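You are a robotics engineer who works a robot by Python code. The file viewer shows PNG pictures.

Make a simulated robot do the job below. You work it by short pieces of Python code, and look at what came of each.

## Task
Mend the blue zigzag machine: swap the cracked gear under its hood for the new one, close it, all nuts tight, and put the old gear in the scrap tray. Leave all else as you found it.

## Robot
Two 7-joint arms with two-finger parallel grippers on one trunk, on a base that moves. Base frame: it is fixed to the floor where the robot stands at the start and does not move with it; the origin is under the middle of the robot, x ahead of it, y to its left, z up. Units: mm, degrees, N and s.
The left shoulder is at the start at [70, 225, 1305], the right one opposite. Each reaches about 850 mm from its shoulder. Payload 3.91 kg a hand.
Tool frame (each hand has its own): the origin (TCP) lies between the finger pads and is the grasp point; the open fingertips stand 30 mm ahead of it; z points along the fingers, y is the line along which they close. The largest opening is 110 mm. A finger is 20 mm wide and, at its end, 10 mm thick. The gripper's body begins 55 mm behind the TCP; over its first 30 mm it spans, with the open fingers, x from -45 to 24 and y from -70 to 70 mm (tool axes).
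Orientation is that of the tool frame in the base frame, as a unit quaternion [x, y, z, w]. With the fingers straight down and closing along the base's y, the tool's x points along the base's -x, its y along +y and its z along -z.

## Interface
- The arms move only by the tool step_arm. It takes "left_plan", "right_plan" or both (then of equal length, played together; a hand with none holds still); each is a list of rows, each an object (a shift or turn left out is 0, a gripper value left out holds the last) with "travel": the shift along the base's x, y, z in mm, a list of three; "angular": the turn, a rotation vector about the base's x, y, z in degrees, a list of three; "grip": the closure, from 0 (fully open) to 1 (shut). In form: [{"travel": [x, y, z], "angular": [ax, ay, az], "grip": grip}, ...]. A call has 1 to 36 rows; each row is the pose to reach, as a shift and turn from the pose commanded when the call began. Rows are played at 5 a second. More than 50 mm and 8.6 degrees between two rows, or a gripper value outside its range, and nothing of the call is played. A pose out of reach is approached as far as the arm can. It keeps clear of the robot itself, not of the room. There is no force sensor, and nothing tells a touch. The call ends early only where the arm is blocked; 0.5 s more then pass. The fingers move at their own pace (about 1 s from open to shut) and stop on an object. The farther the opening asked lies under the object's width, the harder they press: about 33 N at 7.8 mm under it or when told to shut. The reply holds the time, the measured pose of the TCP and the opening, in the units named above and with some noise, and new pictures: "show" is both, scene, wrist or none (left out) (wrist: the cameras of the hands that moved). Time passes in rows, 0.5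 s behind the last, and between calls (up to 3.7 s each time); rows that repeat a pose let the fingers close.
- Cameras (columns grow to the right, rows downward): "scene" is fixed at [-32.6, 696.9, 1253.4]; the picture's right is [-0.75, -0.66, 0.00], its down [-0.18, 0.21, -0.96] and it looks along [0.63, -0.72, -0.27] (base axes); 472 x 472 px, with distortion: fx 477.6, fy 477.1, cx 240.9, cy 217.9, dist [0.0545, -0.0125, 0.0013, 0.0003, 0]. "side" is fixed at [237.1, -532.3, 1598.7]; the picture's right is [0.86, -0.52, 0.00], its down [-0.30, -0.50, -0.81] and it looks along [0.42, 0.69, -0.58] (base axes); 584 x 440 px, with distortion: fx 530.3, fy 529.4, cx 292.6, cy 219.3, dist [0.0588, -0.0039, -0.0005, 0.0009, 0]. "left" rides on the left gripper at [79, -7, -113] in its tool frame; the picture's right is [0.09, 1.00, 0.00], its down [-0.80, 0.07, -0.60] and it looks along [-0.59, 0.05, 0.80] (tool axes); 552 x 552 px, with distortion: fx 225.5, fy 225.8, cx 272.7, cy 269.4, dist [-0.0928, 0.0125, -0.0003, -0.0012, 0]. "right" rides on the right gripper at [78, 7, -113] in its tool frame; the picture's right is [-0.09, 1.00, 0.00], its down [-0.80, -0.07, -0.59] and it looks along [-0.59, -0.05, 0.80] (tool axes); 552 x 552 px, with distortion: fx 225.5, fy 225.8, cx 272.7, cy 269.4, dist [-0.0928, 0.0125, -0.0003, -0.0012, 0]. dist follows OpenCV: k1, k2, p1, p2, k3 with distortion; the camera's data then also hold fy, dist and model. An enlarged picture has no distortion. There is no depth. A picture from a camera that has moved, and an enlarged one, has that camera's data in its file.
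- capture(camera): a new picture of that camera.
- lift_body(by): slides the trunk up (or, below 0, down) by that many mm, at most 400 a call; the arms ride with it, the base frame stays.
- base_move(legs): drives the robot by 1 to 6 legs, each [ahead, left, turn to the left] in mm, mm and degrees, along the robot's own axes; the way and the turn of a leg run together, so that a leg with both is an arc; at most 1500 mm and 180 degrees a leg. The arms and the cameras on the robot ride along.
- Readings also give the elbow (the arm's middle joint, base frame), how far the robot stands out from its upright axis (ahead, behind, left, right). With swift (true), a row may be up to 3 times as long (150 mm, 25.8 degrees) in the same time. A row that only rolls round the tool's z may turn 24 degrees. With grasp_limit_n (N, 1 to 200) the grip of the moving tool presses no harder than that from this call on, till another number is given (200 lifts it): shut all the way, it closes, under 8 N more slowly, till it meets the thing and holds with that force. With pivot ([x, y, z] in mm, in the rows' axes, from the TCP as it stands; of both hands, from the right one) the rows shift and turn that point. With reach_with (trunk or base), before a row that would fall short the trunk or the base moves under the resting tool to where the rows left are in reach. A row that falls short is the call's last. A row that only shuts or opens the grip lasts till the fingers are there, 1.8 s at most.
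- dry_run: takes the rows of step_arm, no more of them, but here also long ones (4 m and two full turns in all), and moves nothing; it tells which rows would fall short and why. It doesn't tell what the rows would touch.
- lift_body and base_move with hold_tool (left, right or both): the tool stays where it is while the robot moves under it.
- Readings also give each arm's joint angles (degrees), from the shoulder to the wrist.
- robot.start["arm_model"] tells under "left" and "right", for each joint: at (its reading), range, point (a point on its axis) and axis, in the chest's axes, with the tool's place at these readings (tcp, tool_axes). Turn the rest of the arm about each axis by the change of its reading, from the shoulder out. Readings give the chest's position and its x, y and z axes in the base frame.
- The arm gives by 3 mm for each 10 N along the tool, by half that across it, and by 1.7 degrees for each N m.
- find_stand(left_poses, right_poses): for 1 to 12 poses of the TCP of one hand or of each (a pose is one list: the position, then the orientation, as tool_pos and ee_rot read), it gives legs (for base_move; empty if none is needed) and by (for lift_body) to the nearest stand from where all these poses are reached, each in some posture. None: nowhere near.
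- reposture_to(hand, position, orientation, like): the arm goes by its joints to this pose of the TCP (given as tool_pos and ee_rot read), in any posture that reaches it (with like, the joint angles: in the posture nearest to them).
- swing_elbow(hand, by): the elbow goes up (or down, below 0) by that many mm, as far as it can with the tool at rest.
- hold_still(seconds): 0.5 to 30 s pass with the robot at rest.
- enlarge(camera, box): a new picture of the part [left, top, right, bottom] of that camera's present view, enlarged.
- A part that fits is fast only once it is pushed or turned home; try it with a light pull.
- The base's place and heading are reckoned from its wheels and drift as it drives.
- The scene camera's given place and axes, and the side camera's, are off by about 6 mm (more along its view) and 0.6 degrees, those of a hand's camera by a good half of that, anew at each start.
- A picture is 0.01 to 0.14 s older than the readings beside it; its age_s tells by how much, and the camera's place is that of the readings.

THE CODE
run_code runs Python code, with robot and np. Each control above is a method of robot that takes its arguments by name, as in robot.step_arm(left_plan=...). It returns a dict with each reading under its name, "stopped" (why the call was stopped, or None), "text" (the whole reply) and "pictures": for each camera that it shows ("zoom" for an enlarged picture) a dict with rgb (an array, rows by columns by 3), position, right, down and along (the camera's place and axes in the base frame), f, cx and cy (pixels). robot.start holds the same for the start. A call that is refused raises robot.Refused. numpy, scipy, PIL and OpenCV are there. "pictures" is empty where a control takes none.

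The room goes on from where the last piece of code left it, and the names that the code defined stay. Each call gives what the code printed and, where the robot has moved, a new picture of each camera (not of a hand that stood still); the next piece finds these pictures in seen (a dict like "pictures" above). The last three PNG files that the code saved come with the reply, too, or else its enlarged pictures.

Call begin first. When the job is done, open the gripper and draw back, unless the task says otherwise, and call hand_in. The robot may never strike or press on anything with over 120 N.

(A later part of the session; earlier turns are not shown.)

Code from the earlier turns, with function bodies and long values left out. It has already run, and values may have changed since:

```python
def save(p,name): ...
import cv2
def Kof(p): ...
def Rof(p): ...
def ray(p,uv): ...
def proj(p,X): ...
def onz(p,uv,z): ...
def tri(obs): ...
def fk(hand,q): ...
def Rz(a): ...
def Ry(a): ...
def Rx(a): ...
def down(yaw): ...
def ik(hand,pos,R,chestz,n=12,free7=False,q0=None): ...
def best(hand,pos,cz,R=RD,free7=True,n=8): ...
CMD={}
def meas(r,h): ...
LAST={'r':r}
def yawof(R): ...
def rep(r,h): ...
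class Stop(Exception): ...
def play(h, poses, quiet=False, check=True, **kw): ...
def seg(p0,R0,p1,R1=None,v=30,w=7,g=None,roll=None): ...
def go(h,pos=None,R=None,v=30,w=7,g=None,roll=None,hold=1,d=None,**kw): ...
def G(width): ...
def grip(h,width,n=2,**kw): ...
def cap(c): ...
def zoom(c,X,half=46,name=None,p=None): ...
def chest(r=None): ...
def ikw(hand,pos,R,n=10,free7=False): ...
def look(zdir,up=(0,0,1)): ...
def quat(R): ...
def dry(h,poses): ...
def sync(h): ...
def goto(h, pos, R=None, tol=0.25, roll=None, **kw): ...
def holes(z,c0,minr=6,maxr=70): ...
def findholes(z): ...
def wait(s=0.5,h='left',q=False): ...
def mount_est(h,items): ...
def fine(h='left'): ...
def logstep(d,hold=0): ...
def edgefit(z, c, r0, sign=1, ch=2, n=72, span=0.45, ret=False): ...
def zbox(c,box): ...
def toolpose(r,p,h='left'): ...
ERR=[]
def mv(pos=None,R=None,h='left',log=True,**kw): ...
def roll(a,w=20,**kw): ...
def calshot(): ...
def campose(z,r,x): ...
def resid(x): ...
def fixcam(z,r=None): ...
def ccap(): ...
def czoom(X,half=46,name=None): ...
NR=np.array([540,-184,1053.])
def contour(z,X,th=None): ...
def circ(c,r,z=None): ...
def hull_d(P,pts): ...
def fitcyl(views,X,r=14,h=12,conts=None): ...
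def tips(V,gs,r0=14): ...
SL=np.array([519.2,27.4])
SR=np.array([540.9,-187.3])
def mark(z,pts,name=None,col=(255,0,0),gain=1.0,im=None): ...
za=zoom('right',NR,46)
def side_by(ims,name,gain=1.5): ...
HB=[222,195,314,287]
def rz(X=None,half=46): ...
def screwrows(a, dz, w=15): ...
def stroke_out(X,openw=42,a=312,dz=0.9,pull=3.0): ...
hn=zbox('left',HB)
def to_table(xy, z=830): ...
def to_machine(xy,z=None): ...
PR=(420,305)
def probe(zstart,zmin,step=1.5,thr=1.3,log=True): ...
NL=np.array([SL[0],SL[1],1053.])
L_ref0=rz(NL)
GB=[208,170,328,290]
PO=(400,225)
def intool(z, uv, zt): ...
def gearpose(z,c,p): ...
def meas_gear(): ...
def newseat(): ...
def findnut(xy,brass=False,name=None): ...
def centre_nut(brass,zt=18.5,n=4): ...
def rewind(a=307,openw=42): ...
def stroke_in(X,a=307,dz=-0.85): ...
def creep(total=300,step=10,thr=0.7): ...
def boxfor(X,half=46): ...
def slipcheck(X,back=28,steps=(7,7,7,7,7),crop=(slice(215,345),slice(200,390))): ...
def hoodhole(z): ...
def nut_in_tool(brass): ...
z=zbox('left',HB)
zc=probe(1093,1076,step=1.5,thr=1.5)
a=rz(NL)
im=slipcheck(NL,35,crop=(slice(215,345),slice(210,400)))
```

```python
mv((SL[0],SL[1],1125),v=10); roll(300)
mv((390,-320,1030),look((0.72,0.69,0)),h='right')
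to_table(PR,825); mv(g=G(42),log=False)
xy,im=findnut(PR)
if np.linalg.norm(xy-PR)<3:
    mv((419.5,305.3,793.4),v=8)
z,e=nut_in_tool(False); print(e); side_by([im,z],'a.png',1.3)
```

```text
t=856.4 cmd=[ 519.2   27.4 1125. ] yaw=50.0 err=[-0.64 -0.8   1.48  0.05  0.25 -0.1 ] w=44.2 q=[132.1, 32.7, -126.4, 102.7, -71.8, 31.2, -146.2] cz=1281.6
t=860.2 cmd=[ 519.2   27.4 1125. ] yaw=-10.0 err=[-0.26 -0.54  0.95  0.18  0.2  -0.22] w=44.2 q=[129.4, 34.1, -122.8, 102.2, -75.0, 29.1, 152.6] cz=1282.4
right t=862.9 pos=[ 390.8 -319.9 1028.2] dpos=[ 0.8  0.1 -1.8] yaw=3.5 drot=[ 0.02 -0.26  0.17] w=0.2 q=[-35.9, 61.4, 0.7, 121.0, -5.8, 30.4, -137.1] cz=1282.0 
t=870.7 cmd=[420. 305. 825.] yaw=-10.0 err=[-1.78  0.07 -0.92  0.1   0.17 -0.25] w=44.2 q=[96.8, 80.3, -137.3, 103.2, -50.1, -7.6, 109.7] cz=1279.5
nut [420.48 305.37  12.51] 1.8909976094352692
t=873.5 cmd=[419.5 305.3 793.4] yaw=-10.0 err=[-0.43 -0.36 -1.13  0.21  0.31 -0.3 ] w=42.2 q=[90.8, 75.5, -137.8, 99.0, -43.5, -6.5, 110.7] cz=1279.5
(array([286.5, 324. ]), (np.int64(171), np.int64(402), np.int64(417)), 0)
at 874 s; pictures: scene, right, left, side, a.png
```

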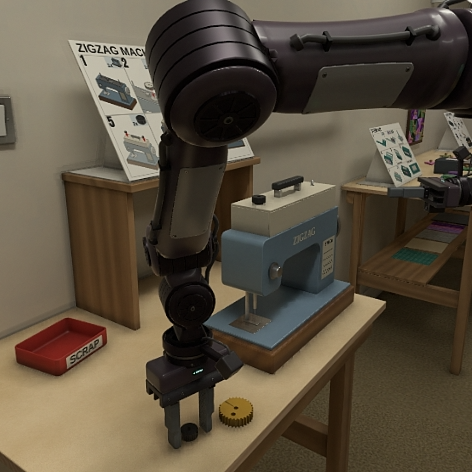

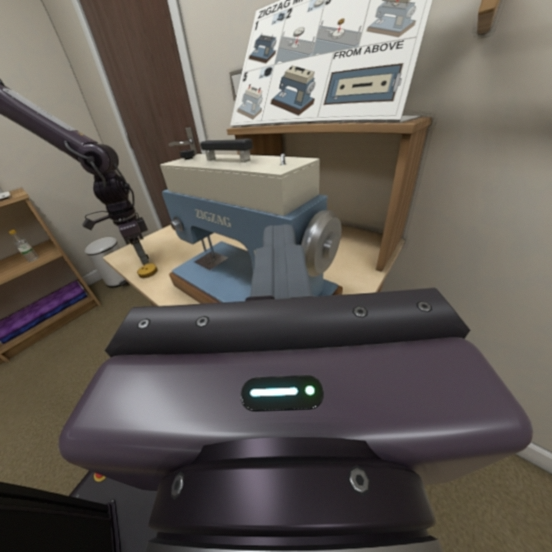

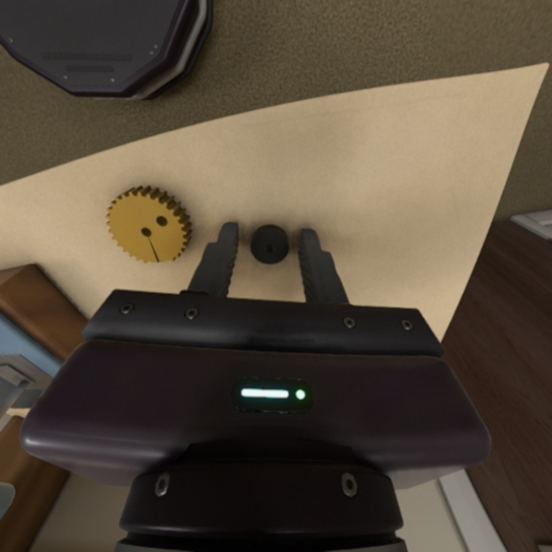

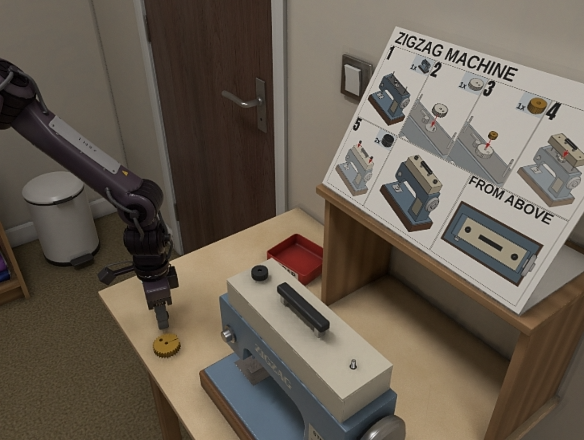

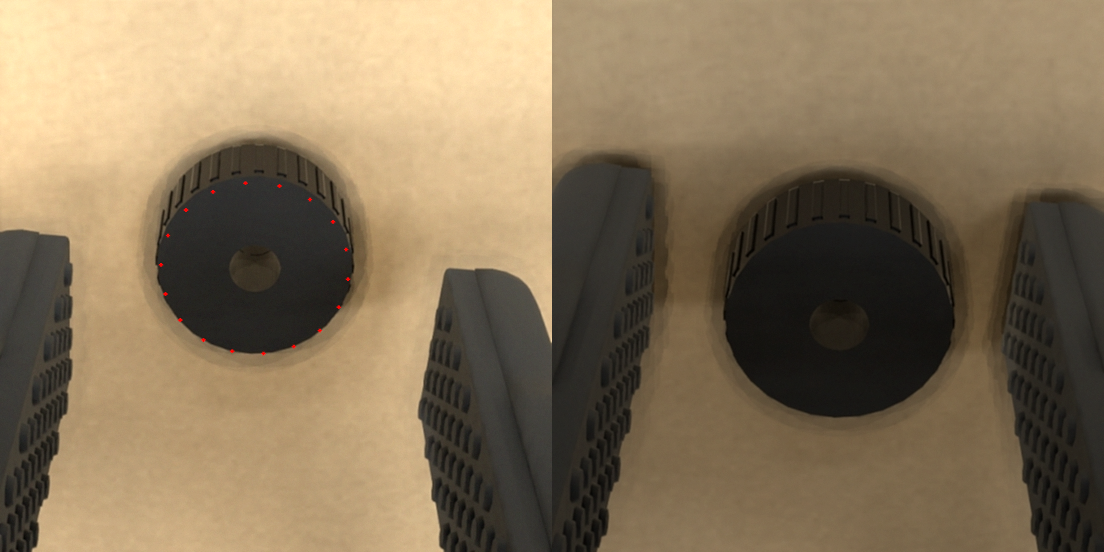

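```python
mv(d=(0,0,0.5),log=False); centre_nut(False,zt=17.8)
mv(g=1.0,hold=3); mv(d=(0,0,25),v=6)
to_machine(SR,1135); mv((SR[0]+0.2,SR[1],1103.6),v=6)
z=zbox('left',HB)
side_by([hn,z,rz(NR)],'a.png',1.5)
```

```text
off [-1.38  0.85] (array([287.5, 324. ]), (np.int64(172), np.int64(403), np.int64(417)), 0)
  off [ 0.27 -0.15] (array([280., 311.]), (np.int64(164), np.int64(396), np.int64(404)), 0)
t=876.5 cmd=[420.7  305.78 793.9 ] yaw=-10.0 err=[-0.4   0.11  0.46  0.12  0.12 -0.31] w=23.1 q=[90.7, 75.6, -137.6, 98.9, -43.4, -6.5, 110.5] cz=1279.5
t=878.0 cmd=[420.7  305.78 818.9 ] yaw=-10.0 err=[-0.38 -0.95  1.08  0.08 -0.05 -0.2 ] w=23.1 q=[94.5, 79.8, -135.6, 102.4, -49.2, -7.5, 109.5] cz=1279.5
t=887.1 cmd=[ 540.9 -187.3 1135. ] yaw=-10.0 err=[ 1.32  0.26  0.54 -0.    0.01 -0.17] w=23.1 q=[121.1, -5.0, -119.2, 64.6, -75.0, 41.1, 157.1] cz=1281.9
t=889.3 cmd=[ 541.1 -187.3 1103.6] yaw=-10.0 err=[-0.43 -0.48 -0.65  0.14  0.06 -0.22] w=23.1 q=[117.5, -4.1, -118.7, 66.4, -73.0, 37.0, 159.0] cz=1280.7
at 889 s; pictures: scene, right, left, side, a.png
```

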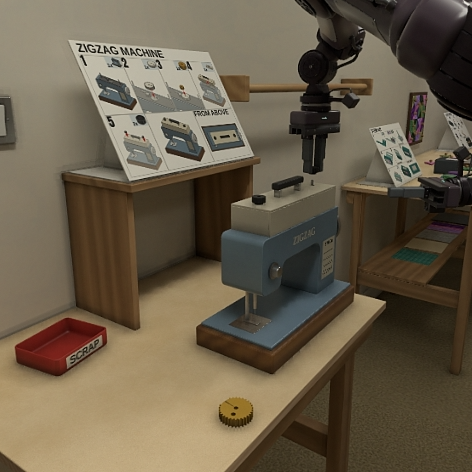

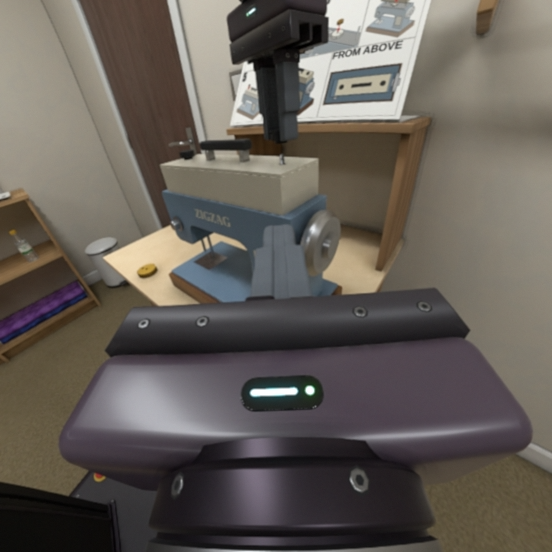

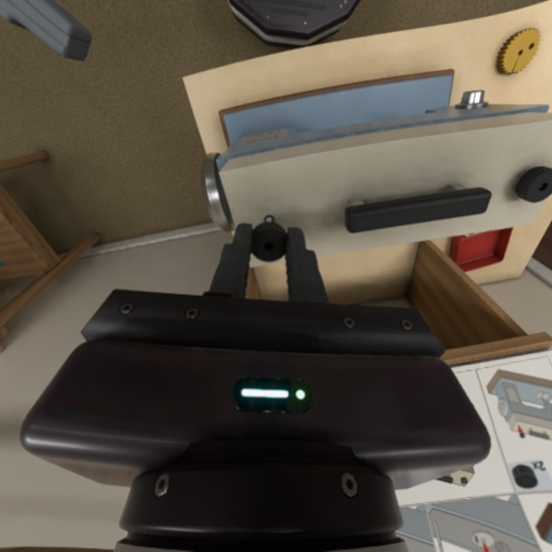

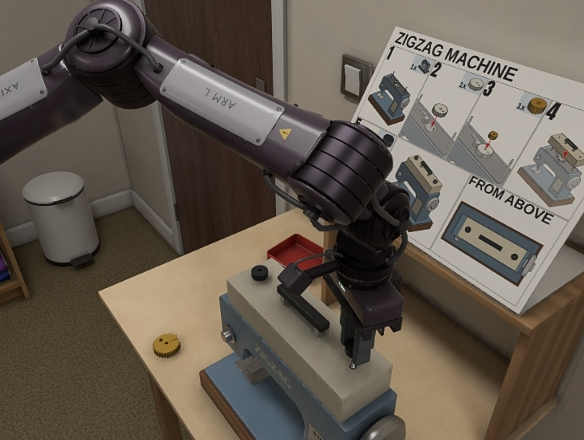

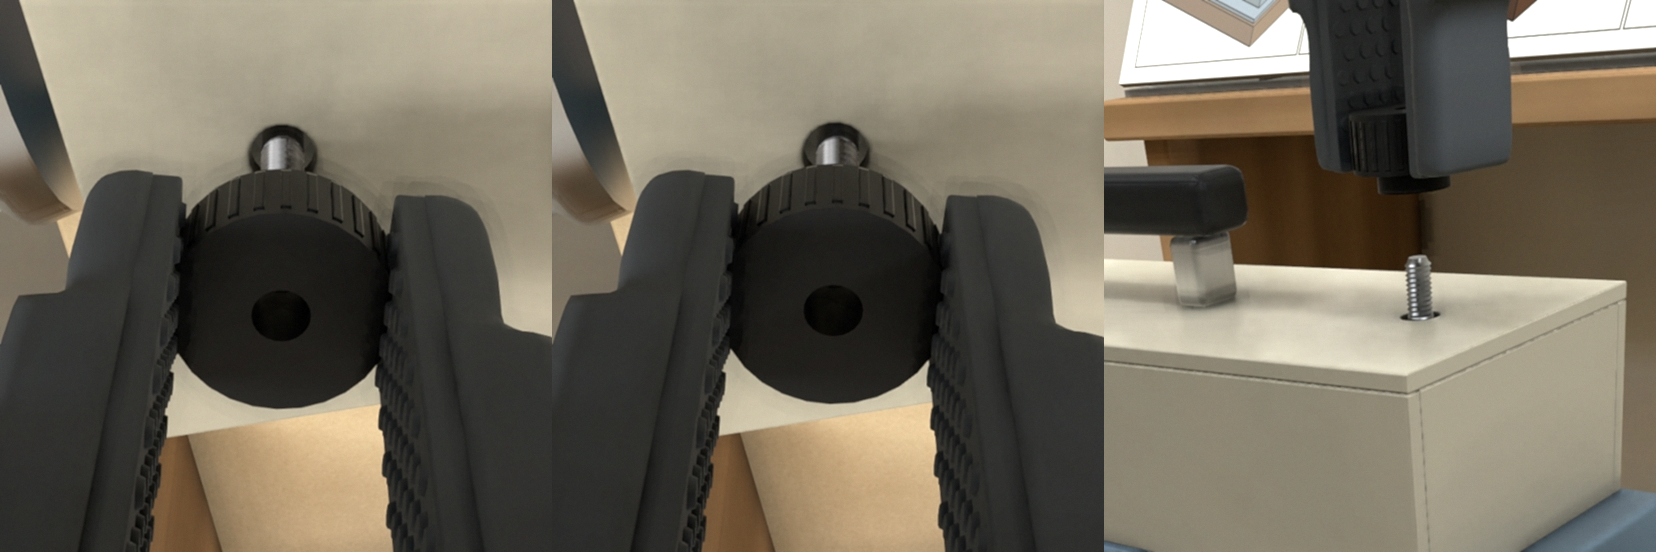

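```python
mv((SR[0]+0.3,SR[1]+0.2,1095),v=4,log=False)
zc=probe(1093,1076,step=1.5,thr=1.6); print('contact',zc); a=rz(NR)
if zc and zc<1084:
    mv((SR[0]+0.2,SR[1],zc-1.7),log=False)
    play('left',screwrows(-312,-0.9),quiet=True); mv(hold=0); b=rz(NR)
    mv(d=(0,0,4.2),hold=3); c=rz(NR); print('pull err',ERR[-1][2])
    mv(d=(0,0,-3.3))
    side_by([za,b,c],'a.png',1.5)
else: side_by([a,zbox('left',HB)],'a.png',1.5)
```

```text
t=891.1 cmd=[ 541.2 -187.1 1093. ] yaw=-10.0 err=[ 1.52 -1.26 -0.12  0.19  0.01 -0.27] w=23.1 q=[116.3, -4.1, -118.9, 66.3, -72.4, 35.9, 159.3] cz=1280.7
t=891.6 cmd=[ 541.2 -187.1 1091.5] yaw=-10.0 err=[ 0.7   0.42  0.61  0.07 -0.02 -0.19] w=23.1 q=[116.1, -3.8, -118.8, 66.7, -72.2, 35.6, 159.4] cz=1280.7
t=892.2 cmd=[ 541.2 -187.1 1090. ] yaw=-10.0 err=[-0.42 -0.11  0.25  0.13  0.06 -0.18] w=23.1 q=[115.9, -3.8, -118.8, 66.7, -72.2, 35.4, 159.5] cz=1280.7
t=893.0 cmd=[ 541.2 -187.1 1088.5] yaw=-10.0 err=[-0.05  0.08  0.57  0.15  0.03 -0.23] w=23.1 q=[115.8, -3.7, -118.8, 66.9, -72.1, 35.2, 159.6] cz=1280.7
t=893.5 cmd=[ 541.2 -187.1 1087. ] yaw=-10.0 err=[ 0.98 -0.83  0.67  0.14  0.1  -0.21] w=23.1 q=[115.6, -4.0, -118.9, 66.5, -72.1, 35.3, 159.5] cz=1280.7
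t=894.1 cmd=[ 541.2 -187.1 1085.5] yaw=-10.0 err=[ 0.38 -0.22  1.02  0.18  0.1  -0.26] w=23.1 q=[115.5, -3.8, -118.9, 66.6, -71.9, 35.1, 159.5] cz=1280.7
t=894.6 cmd=[ 541.2 -187.1 1084. ] yaw=-10.0 err=[ 0.21 -0.35  0.28  0.13  0.02 -0.23] w=23.1 q=[115.3, -3.8, -118.8, 66.8, -71.8, 34.7, 159.7] cz=1280.7
t=895.2 cmd=[ 541.2 -187.1 1082.5] yaw=-10.0 err=[-0.96 -0.62 -0.48  0.15  0.1  -0.15] w=23.1 q=[115.1, -3.6, -118.8, 67.0, -71.7, 34.5, 159.9] cz=1280.7
t=895.7 cmd=[ 541.2 -187.1 1081. ] yaw=-10.0 err=[-0.99 -0.62  1.04  0.12  0.08 -0.12] w=23.1 q=[116.1, -4.0, -120.2, 67.4, -70.2, 35.9, 160.7] cz=1280.1
t=896.2 cmd=[ 541.2 -187.1 1079.5] yaw=-10.0 err=[-0.95 -0.63  2.55  0.1   0.14 -0.09] w=23.1 q=[115.9, -4.2, -120.3, 67.0, -70.2, 36.1, 160.6] cz=1279.6
contact 1082.0481791780182
t=902.1 cmd=[ 541.1  -187.3  1079.45] yaw=38.0 err=[-0.1  -0.56  2.16 -0.18  0.01 -0.23] w=23.1 q=[123.4, -6.9, -132.0, 72.7, -53.6, 44.5, -140.3] cz=1280.3
t=903.0 cmd=[ 541.1  -187.3  1083.65] yaw=38.0 err=[-0.04 -0.53 -2.02 -0.15  0.1  -0.24] w=23.1 q=[123.5, -6.8, -132.0, 72.9, -53.6, 44.6, -140.2] cz=1281.5
pull err -2.021978111969702
t=903.7 cmd=[ 541.1  -187.3  1080.35] yaw=38.0 err=[-0.58 -0.28  1.76 -0.24  0.15 -0.15] w=23.1 q=[123.4, -6.9, -132.1, 72.6, -53.6, 44.6, -140.2] cz=1280.4
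at 904 s; pictures: scene, left, side, a.png
```

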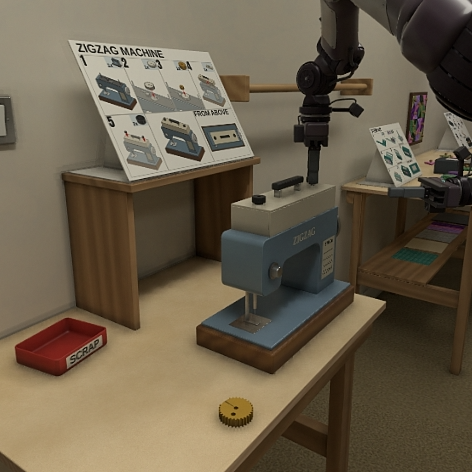

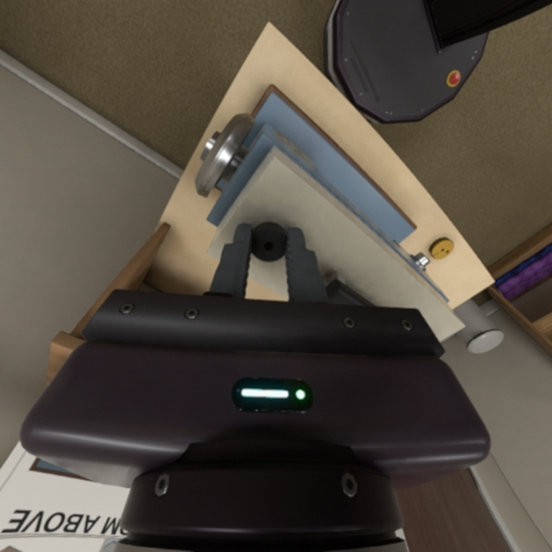

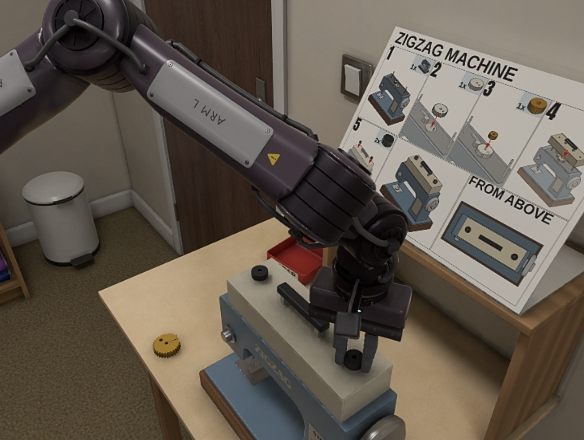

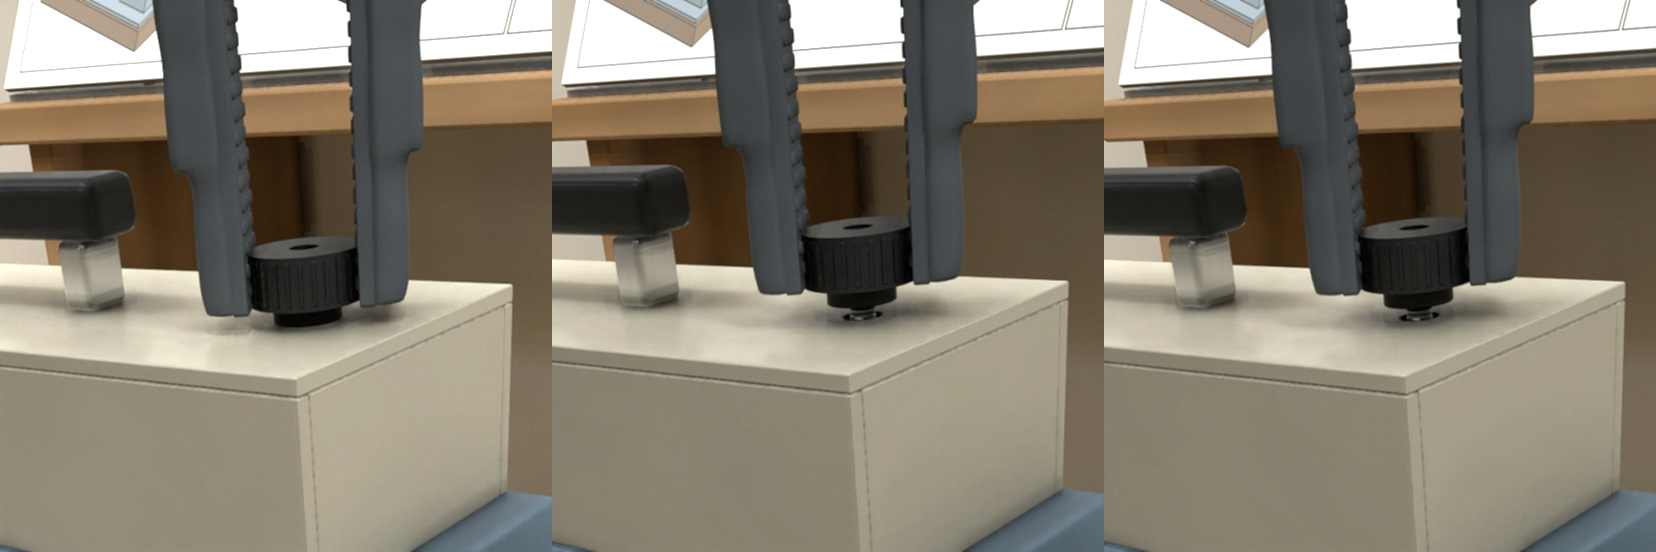

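```python
mv((SR[0]+0.2,SR[1],1081.2),log=False)
ims=[stroke_in(NR,312) for k in range(3)]
rewind(312); mv(d=(0,0,-0.5),log=False); creep(300,10,2.0)
rewind(130); creep(130,10,2.0)
im=slipcheck(NR,35,crop=(slice(215,345),slice(210,400))); side_by([im],'a.png',2.6)
mv(g=G(44),hold=2); side_by([za,rz(NR)],'b.png',1.5)
```

```text
t=915.9 cmd=[ 541.1  -187.3  1080.35] yaw=38.0 err=[-0.46 -0.61  0.18  0.05  0.29 -0.47] w=23.5 q=[123.1, -7.1, -132.1, 72.1, -54.1, 44.8, -140.9] cz=1280.7
t=927.3 cmd=[ 541.1 -187.3 1079.5] yaw=38.0 err=[ 0.08  0.37  0.11  0.13  0.31 -0.18] w=23.2 q=[123.0, -7.3, -132.2, 72.2, -53.9, 44.7, -140.5] cz=1280.5
t=938.6 cmd=[ 541.1  -187.3  1078.65] yaw=38.0 err=[ 0.55 -0.03 -0.06  0.05  0.16 -0.33] w=23.6 q=[123.0, -6.9, -131.8, 72.6, -54.1, 44.2, -140.6] cz=1279.8
10:-0.15 20:-0.26 30:0.19 40:-0.11 50:-0.24 60:0.02 70:-0.1 80:-0.28 90:-0.34 100:-0.09 110:-0.33 120:-0.2 130:-0.32 140:-0.12 150:-0.26 160:0.19 170:-0.14 180:-0.06 190:0.03 200:-0.14 210:0.19 220:0.16 230:0.04 240:0.35 250:0.22 260:0.07 270:0.36 280:0.34 290:0.59 300:0.53 w 23.2
10:0.87 20:0.56 30:-0.04 40:0.0 50:0.72 60:0.84 70:0.75 80:0.15 90:0.54 100:0.25 110:0.26 120:0.02 130:0.81 w 23.2
lag [np.float64(0.31), np.float64(0.29), np.float64(0.01), np.float64(-0.1), np.float64(0.29)]
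t=996.0 cmd=[ 541.1  -187.3  1078.15] yaw=50.0 err=[ 0.43  0.04  0.22  0.3   0.27 -0.25] w=44.4 q=[121.6, -6.8, -130.3, 71.1, -57.2, 43.4, -130.8] cz=1280.3
at 996 s; pictures: scene, left, side, a.png, b.png
```

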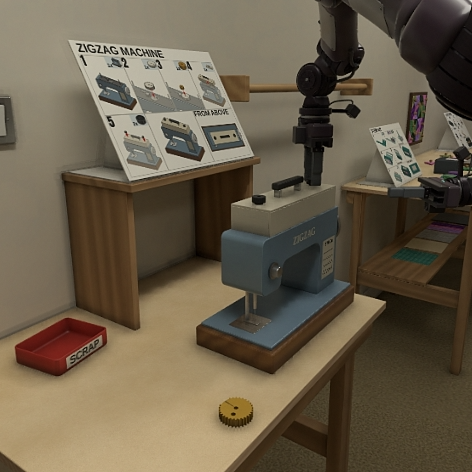

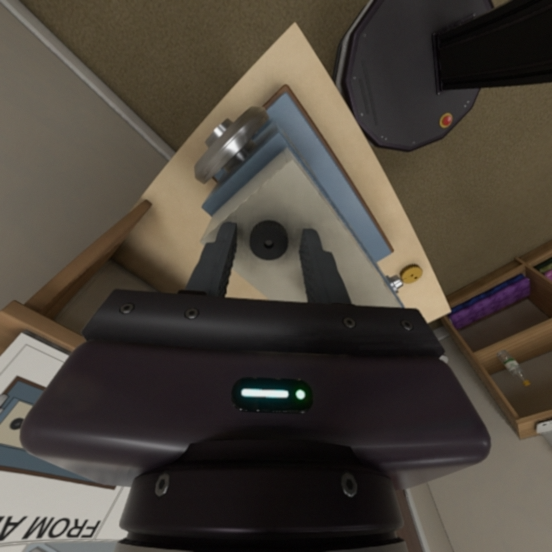

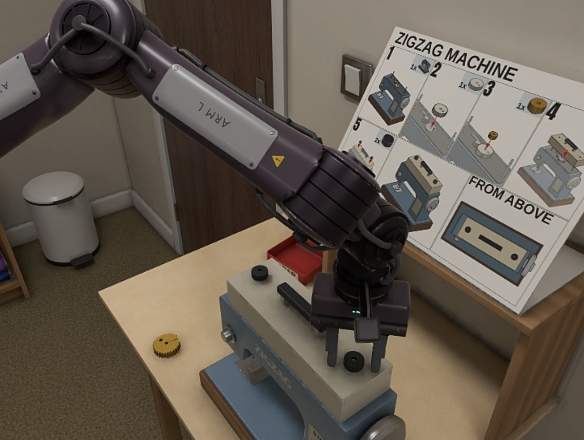

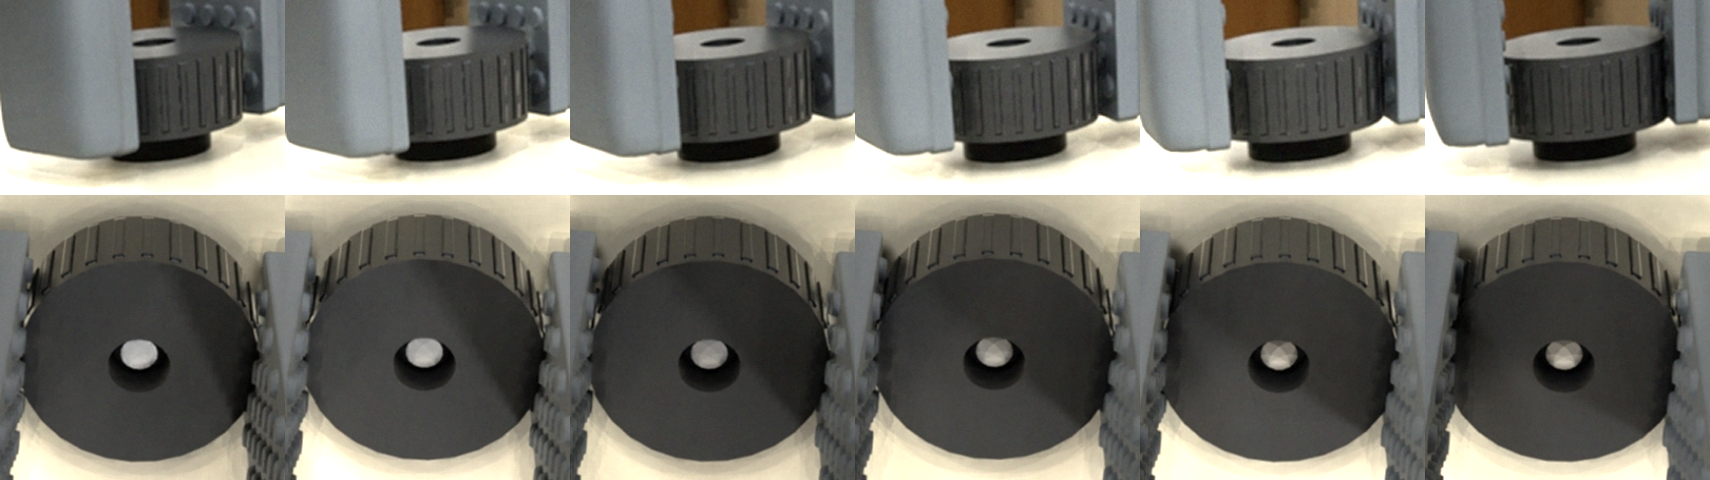

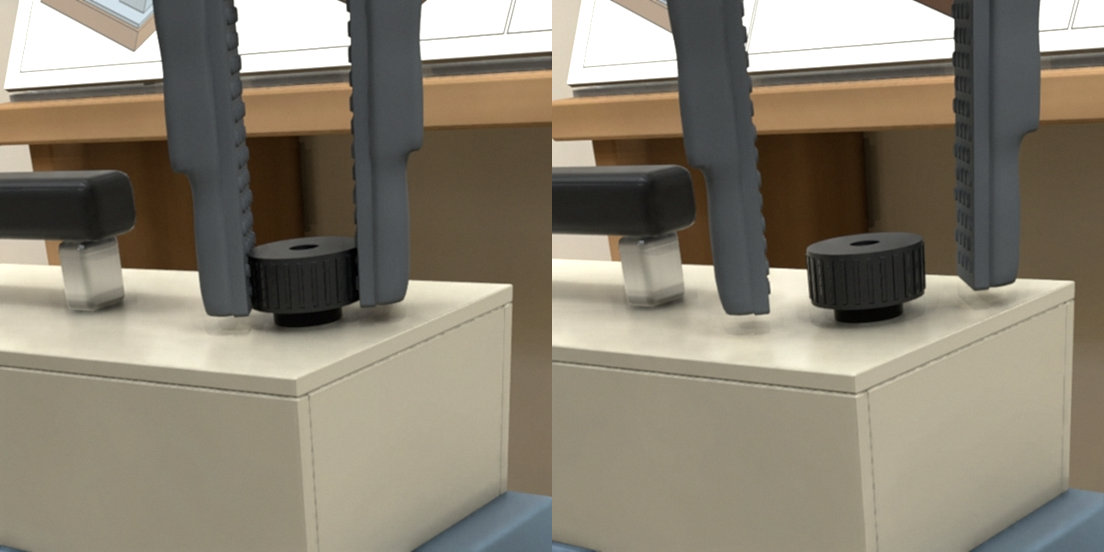

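```python
mv((SR[0],SR[1],1135),v=10); roll(300)
mv((370,-470,1200),h='right')
to_table((560,300),900); pa=ccap(); ta=czoom((775,305,780),70,'a.png')
to_table(PO,830); mv(g=G(70),log=False)
OGc=np.array([400,225,773.6]); z=czoom(OGc,60)
e=edgefit(z,proj(z,OGc)[0],z['f']*3.5/np.dot(OGc-z['position'],z['along']),ch=0,span=0.6); print(e,onz(z,e[0],773.6))
mark(z,[onz(z,e[0],773.6)],'b.png',gain=1.3)
tb=zbox('side',[255,225,335,285]); save(tb,'c.png')
```

```text
t=997.7 cmd=[ 540.9 -187.3 1135. ] yaw=50.0 err=[-0.02 -1.45  1.09  0.27  0.28 -0.26] w=44.4 q=[127.8, -7.5, -130.1, 69.5, -60.2, 50.4, -133.3] cz=1280.3
t=1001.6 cmd=[ 540.9 -187.3 1135. ] yaw=-10.0 err=[ 1.19  0.05  0.72  0.11 -0.1   0.01] w=44.4 q=[121.1, -5.1, -119.4, 64.7, -74.9, 41.3, 157.4] cz=1280.3
right t=1003.8 pos=[ 370.5 -470.9 1200. ] dpos=[ 0.5 -0.9  0. ] yaw=21.9 drot=[ 0.03 -0.08  0.09] w=0.2 q=[-49.1, 56.4, 56.5, 119.3, -32.0, 46.9, -116.0] cz=1280.4 
t=1011.6 cmd=[560. 300. 900.] yaw=-10.0 err=[-1.66 -0.64  0.66  0.22  0.04 -0.2 ] w=44.4 q=[100.8, 62.9, -129.3, 81.6, -61.2, 8.8, 109.4] cz=1283.6
t=1013.6 cmd=[400. 225. 830.] yaw=-10.0 err=[-0.8  -0.06 -1.    0.15 -0.02 -0.06] w=44.4 q=[89.5, 73.8, -130.3, 112.1, -51.5, -14.5, 123.4] cz=1283.6
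(array([261.25, 271.78]), array([18.17, 19.41]), np.float64(0.09415353423087428)) [400.33 225.15 773.6 ]
at 1015 s; pictures: scene, right, left, side, a.png, b.png, c.png
```

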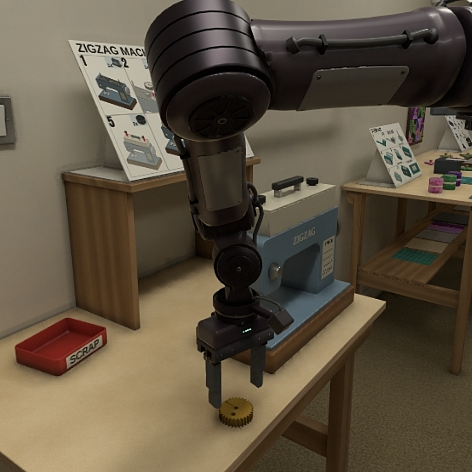

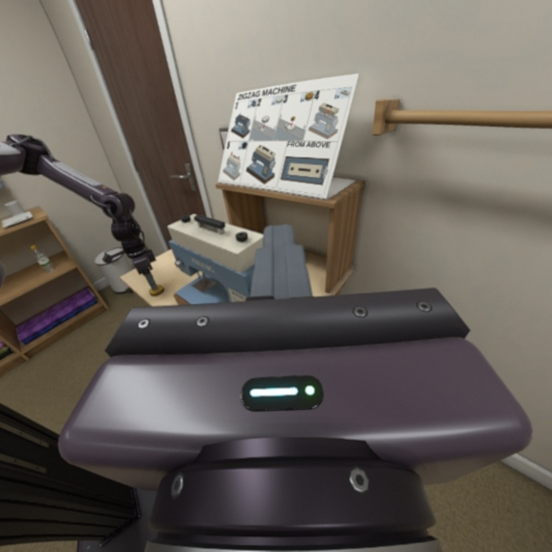

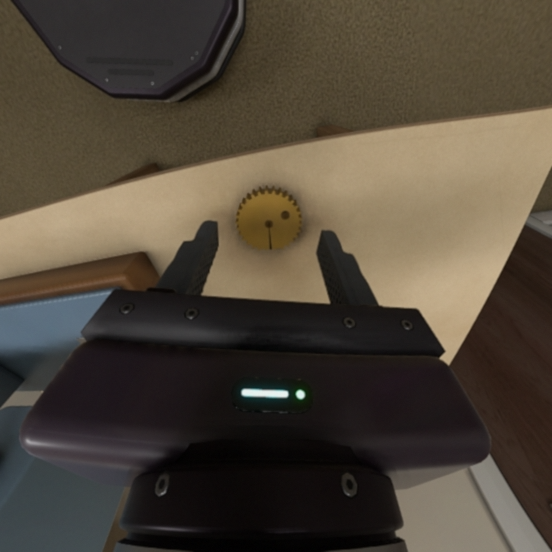

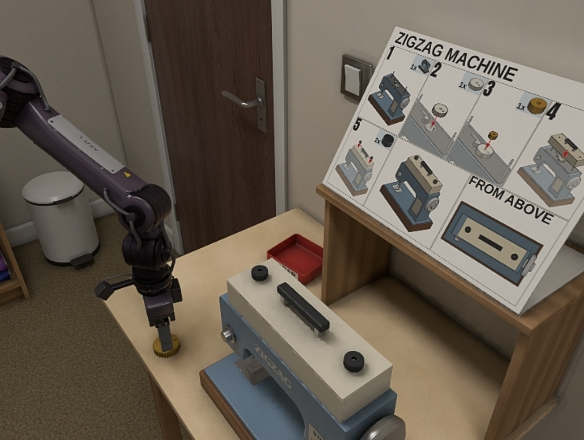

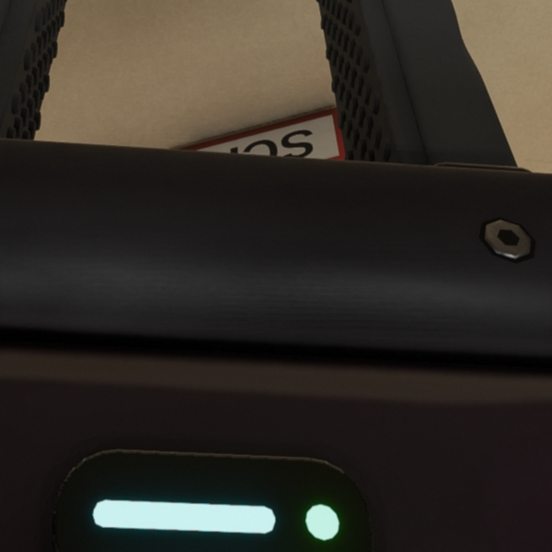

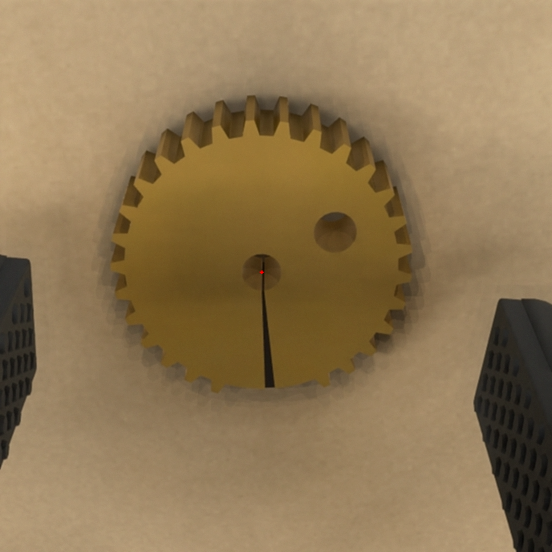

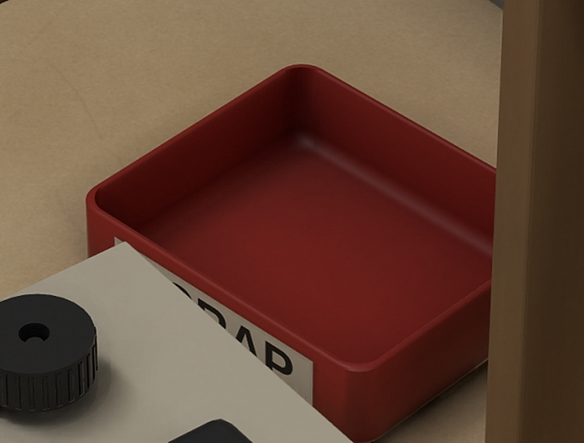

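```python
mv((400.3,225.2,793),v=8); z=zbox('left',GB)
e=edgefit(z,(280,356),22,ch=0,span=0.6); c=intool(z,e[0],19); print(e,c)
if np.linalg.norm(c[:2])<4:
    mv(g=1.0,hold=3); mv(d=(0,0,30),v=8); mv((480,280,900)); roll(-80); mv((560,310,900)); p1=ccap(); mv((590,250,960)); p2=ccap()
    side_by([p1,p2],'a.png',1.2)
```

```text
t=1016.3 cmd=[400.3 225.2 793. ] yaw=-10.0 err=[ 0.19 -0.02  1.1   0.18  0.2  -0.05] w=70.1 q=[76.5, 70.9, -122.0, 106.2, -47.4, -15.8, 120.7] cz=1284.9
(array([279.64, 353.47]), array([22.02, 24.05]), np.float64(0.6461873393036568)) [-0.17 -0.25 19.  ]
t=1018.0 cmd=[400.3 225.2 793. ] yaw=-10.0 err=[ 0.59 -0.45  0.55  0.03  0.14 -0.1 ] w=47.5 q=[76.5, 71.0, -121.9, 106.2, -47.3, -15.7, 120.5] cz=1284.9
t=1019.3 cmd=[400.3 225.2 823. ] yaw=-10.0 err=[-0.42 -0.88 -0.33  0.1   0.11 -0.02] w=47.5 q=[79.6, 74.5, -119.7, 110.5, -52.8, -15.7, 121.6] cz=1284.9
t=1020.9 cmd=[480. 280. 900.] yaw=-10.0 err=[ 0.14 -1.68  0.43  0.05  0.1  -0.09] w=47.5 q=[88.9, 77.1, -111.7, 100.4, -67.6, -4.3, 112.6] cz=1284.9
t=1022.3 cmd=[480. 280. 900.] yaw=-90.0 err=[-0.37 -0.67 -0.06  0.02 -0.04  0.07] w=47.5 q=[93.1, 76.9, -116.7, 100.8, -66.5, -3.7, 33.2] cz=1284.0
t=1023.5 cmd=[560. 310. 900.] yaw=-90.0 err=[ 0.01 -0.91  2.45  0.08 -0.03  0.11] w=47.5 q=[92.6, 65.0, -117.5, 78.7, -65.2, 5.8, 25.1] cz=1285.7
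t=1024.9 cmd=[590. 250. 960.] yaw=-90.0 err=[-0.96  1.3   0.77 -0.03  0.03 -0.34] w=47.5 q=[99.8, 58.3, -116.5, 79.6, -72.8, 8.3, 31.3] cz=1285.3
at 1025 s; pictures: scene, left, side, a.png
```

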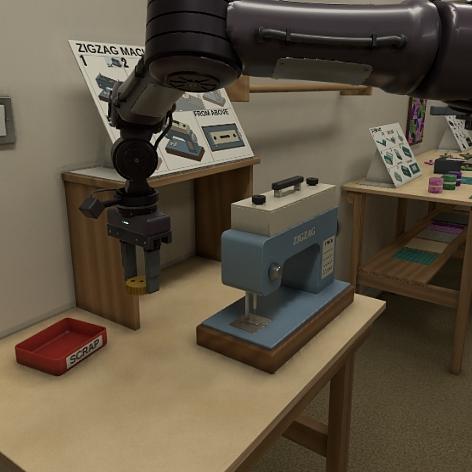

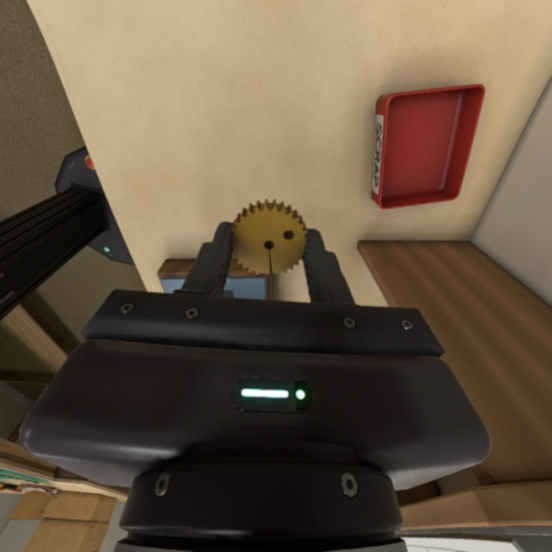

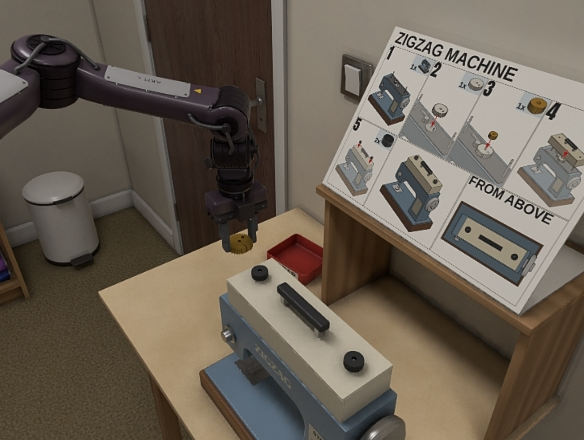

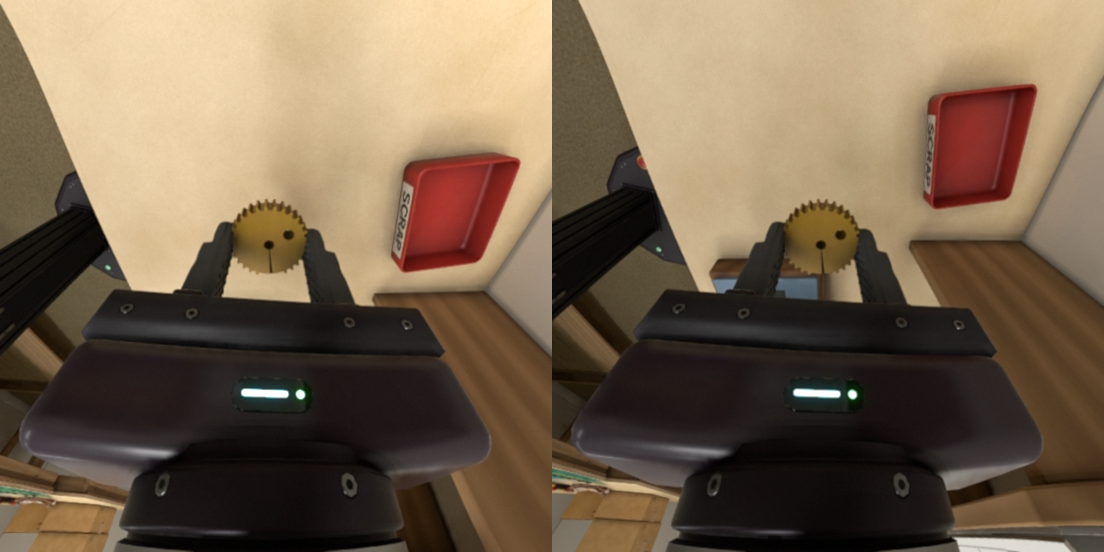

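```python
cs=[tri([(p1,a),(p2,b)]) for a,b in (((418,164),(386,94)),((521,156),(486,84)),((482,264),(458,200)),((401,272),(380,209)))]
for c in cs: print(c)
cs=np.array([c[0] for c in cs]); TC=cs.mean(0); print(TC, np.degrees(np.arctan2(*((cs[1]-cs[0])+(cs[2]-cs[3]))[1::-1])))
mv((520,290,920)); roll(90)
poses=[[float(TC[0]),float(TC[1]),z]+quat(down(8)) for z in (795,880)]
print(robot.find_stand(left_poses=poses)['text'])
for st in ((50,100,-25,1100),(60,120,-25,1080),(60,120,-30,1080),(70,140,-25,1080)):
    print(st,[best('left',Rz(-st[2])@(np.array([TC[0],TC[1],z])-[st[0],st[1],0]),st[3],n=5) for z in (795,880)])
```

```text
(array([707.82, 357.94, 777.57]), array([0.37, 0.37]))
(array([814.62, 384.82, 784.6 ]), array([0.23, 0.23]))
(array([836.84, 259.94, 800.5 ]), array([0.81, 0.81]))
(array([738.28, 231.01, 790.66]), array([0.02, 0.02]))
[774.39 308.43 788.33] 15.205943666902192
t=1026.1 cmd=[520. 290. 920.] yaw=-90.0 err=[-0.67 -1.32  0.7  -0.01 -0.   -0.24] w=47.5 q=[96.7, 72.2, -117.5, 92.5, -68.6, 1.2, 29.9] cz=1285.3
t=1027.5 cmd=[520. 290. 920.] yaw=0.0 err=[-0.29 -0.59  0.5   0.04  0.36 -0.25] w=47.5 q=[89.5, 72.6, -108.5, 91.5, -71.2, -0.7, 118.8] cz=1286.9
legs: [[225.0, 75.0, 0.0]]
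by: 0.0
(50, 100, -25, 1100) [(np.float64(12.0), array([  99.,   45., -125.,   47.,  -72.,   24.,  -60.]), array([ 292.,  428., 1124.])), (np.float64(6.0), array([ 113.,   43., -136.,   50.,  -78.,   32.,  -63.]), array([ 286.,  422., 1176.]))]
(60, 120, -25, 1080) [(np.float64(11.0), array([ 104.,   46., -127.,   54.,  -73.,   23.,  -56.]), array([ 286.,  432., 1121.])), (np.float64(6.0), array([ 117.,   43., -138.,   55.,  -78.,   32.,  -59.]), array([ 280.,  421., 1173.]))]
(60, 120, -30, 1080) [(np.float64(10.0), array([ 107.,   56., -127.,   60.,  -74.,   20.,  -13.]), array([ 247.,  467., 1121.])), (np.float64(19.0), array([118.,  10., 123.,  67.,  65.,  40., -47.]), array([ 333.,  297., 1208.]))]
(70, 140, -25, 1080) [(np.float64(11.0), array([ 105.,   46., -127.,   59.,  -73.,   22.,  -52.]), array([ 285.,  433., 1125.])), (np.float64(6.0), array([ 119.,   43., -137.,   60.,  -78.,   31.,  -53.]), array([ 277.,  422., 1177.]))]
at 1028 s; pictures: scene, right, left, side
```

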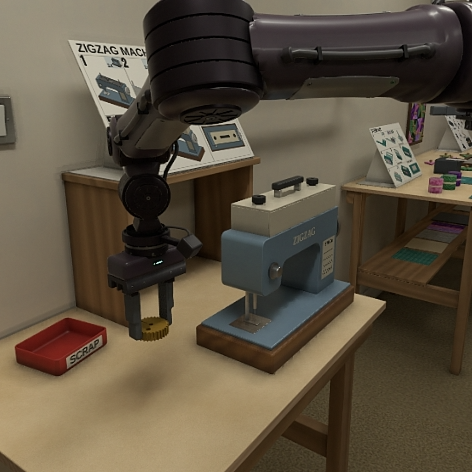

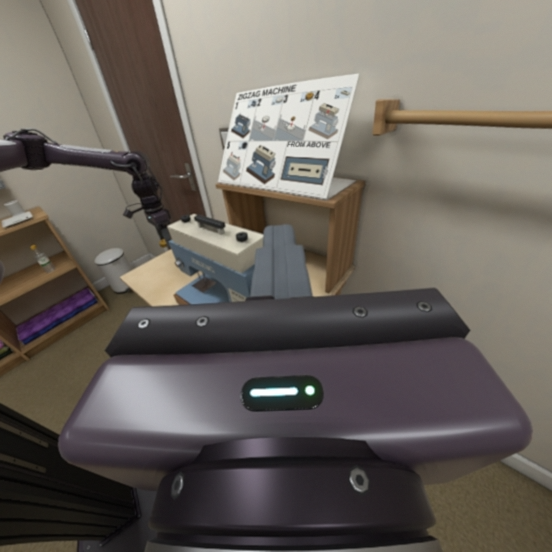

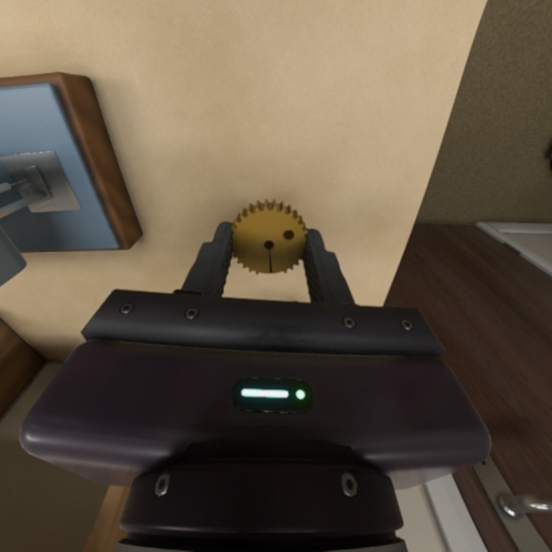

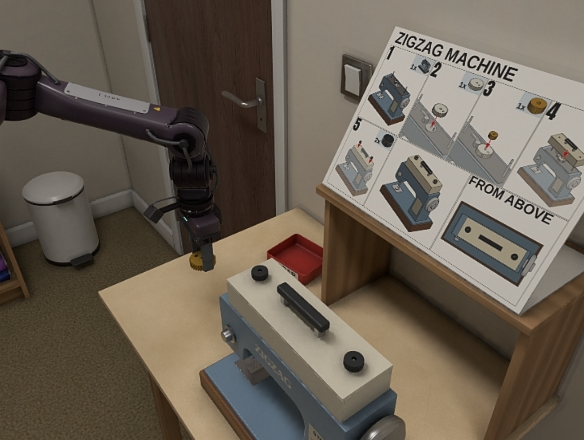

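```python
r=robot.base_move(legs=[[22,197,0],[0,0,-12]]); LAST['r']=r; print(r['stopped'],r['robot x, y, heading'],r['left_tool_pos'],r['right_tool_pos'])
r=robot.lift_body(by=-140,hold_tool='left'); print(r['stopped'])
r=wait(1.5,q=True); print(r['text'])
for h in ('left','right'): CMD[h]=list(meas(r,h))
print(dry('left',[((700,315,870),down(13)),((772,308,860),down(13)),((772,308,795),down(13))]))
```

```text
None [66.3, 130.5, -22.0] [639.6, 371.7, 920.1] [337.9, -341.9, 1199.9]
None
time_s: 1035.0
left_tool_pos: [637.1, 370.0, 920.6]
left_ee_rot: [0.102, 0.995, 0.002, -0.002]
left_width: 47.5
left_joint angles: [132.7, 71.2, -135.6, 97.9, -83.9, 11.8, 122.3]
left_elbow: [403.9, 537.3, 1210.8]
right_tool_pos: [337.6, -342.3, 1061.3]
right_ee_rot: [0.679, 0.195, 0.681, -0.194]
right_width: 0.2
right_joint angles: [-48.6, 56.2, 55.1, 118.6, -32.2, 47.1, -117.3]
right_elbow: [-148.4, -306.0, 1036.7]
trunk travel left (down, up): [-642.0, 298.0]
robot x, y, heading: [66.3, 130.5, -22.0]
stands out: [490.0, 265.0, 575.0, 557.0]
chest position: [69.8, 128.4, 1146.4]
chest axes: [[0.9277, -0.3734, -0.0025], [0.3734, 0.9277, 0.0], [0.0024, -0.001, 1.0]]
every row is in reach
at 1035 s; pictures: scene, right, left, side
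```

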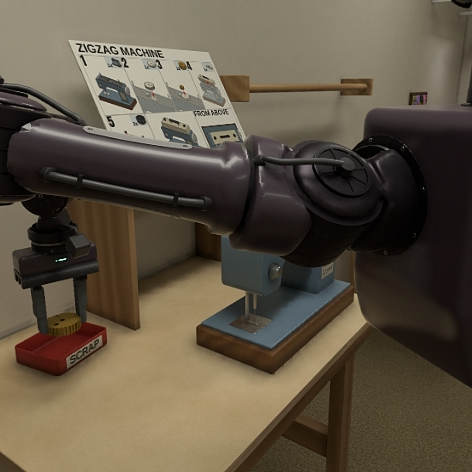

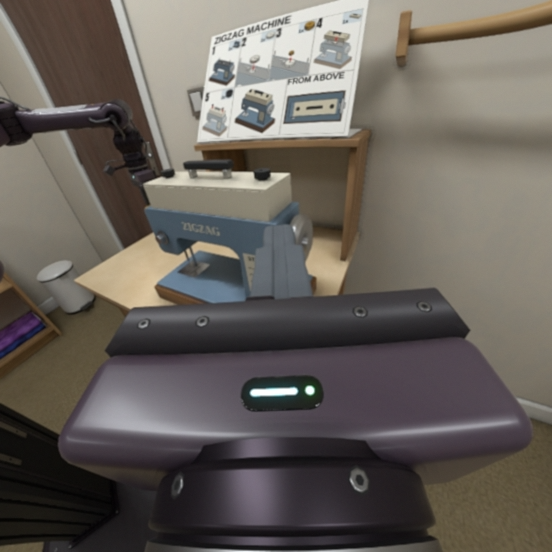

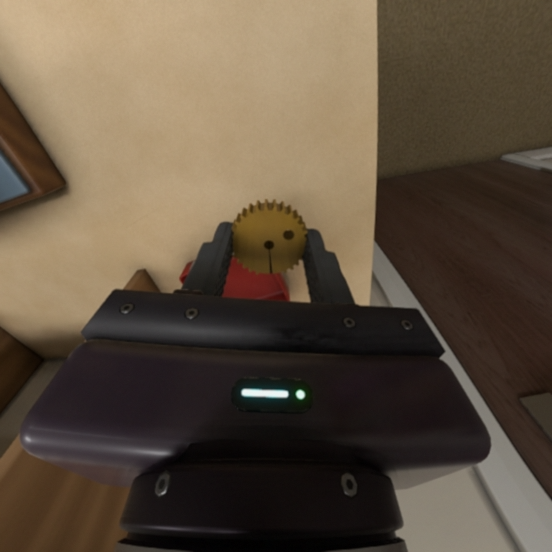

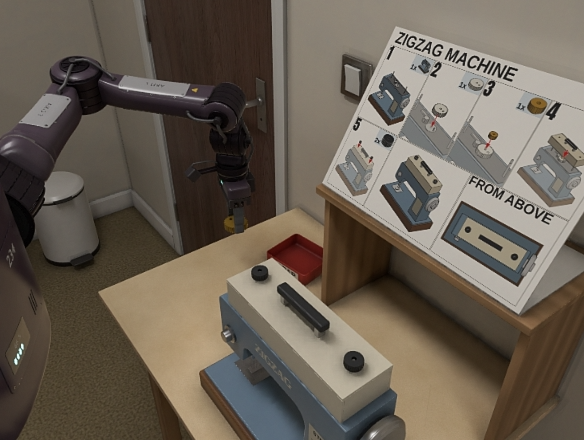

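```python
mv((700,320,875),down(13),v=20); mv((768,310,850),v=15)
p=ccap()
im=mark(p,np.vstack([cs[:, :]*[1,1,0]+[0,0,790],[[768,310,762]]]),col=(0,255,0),gain=1.3)
side_by([im,cv2.resize(zbox('scene',[0,260,140,400])['rgb'],(552,552))],'a.png',1.1)
```

```text
t=1037.3 cmd=[700. 320. 875.] yaw=13.0 err=[ 1.82  0.58 -0.56 -0.15 -0.11 -0.25] w=47.5 q=[115.4, 56.2, -130.4, 82.4, -72.7, 16.0, 148.5] cz=1146.4
t=1039.2 cmd=[768. 310. 850.] yaw=13.0 err=[ 1.53  1.18  0.86 -0.26 -0.18 -0.23] w=47.5 q=[104.8, 42.3, -130.4, 57.7, -69.0, 25.0, 141.0] cz=1148.0
at 1039 s; pictures: scene, right, left, side, a.png
```

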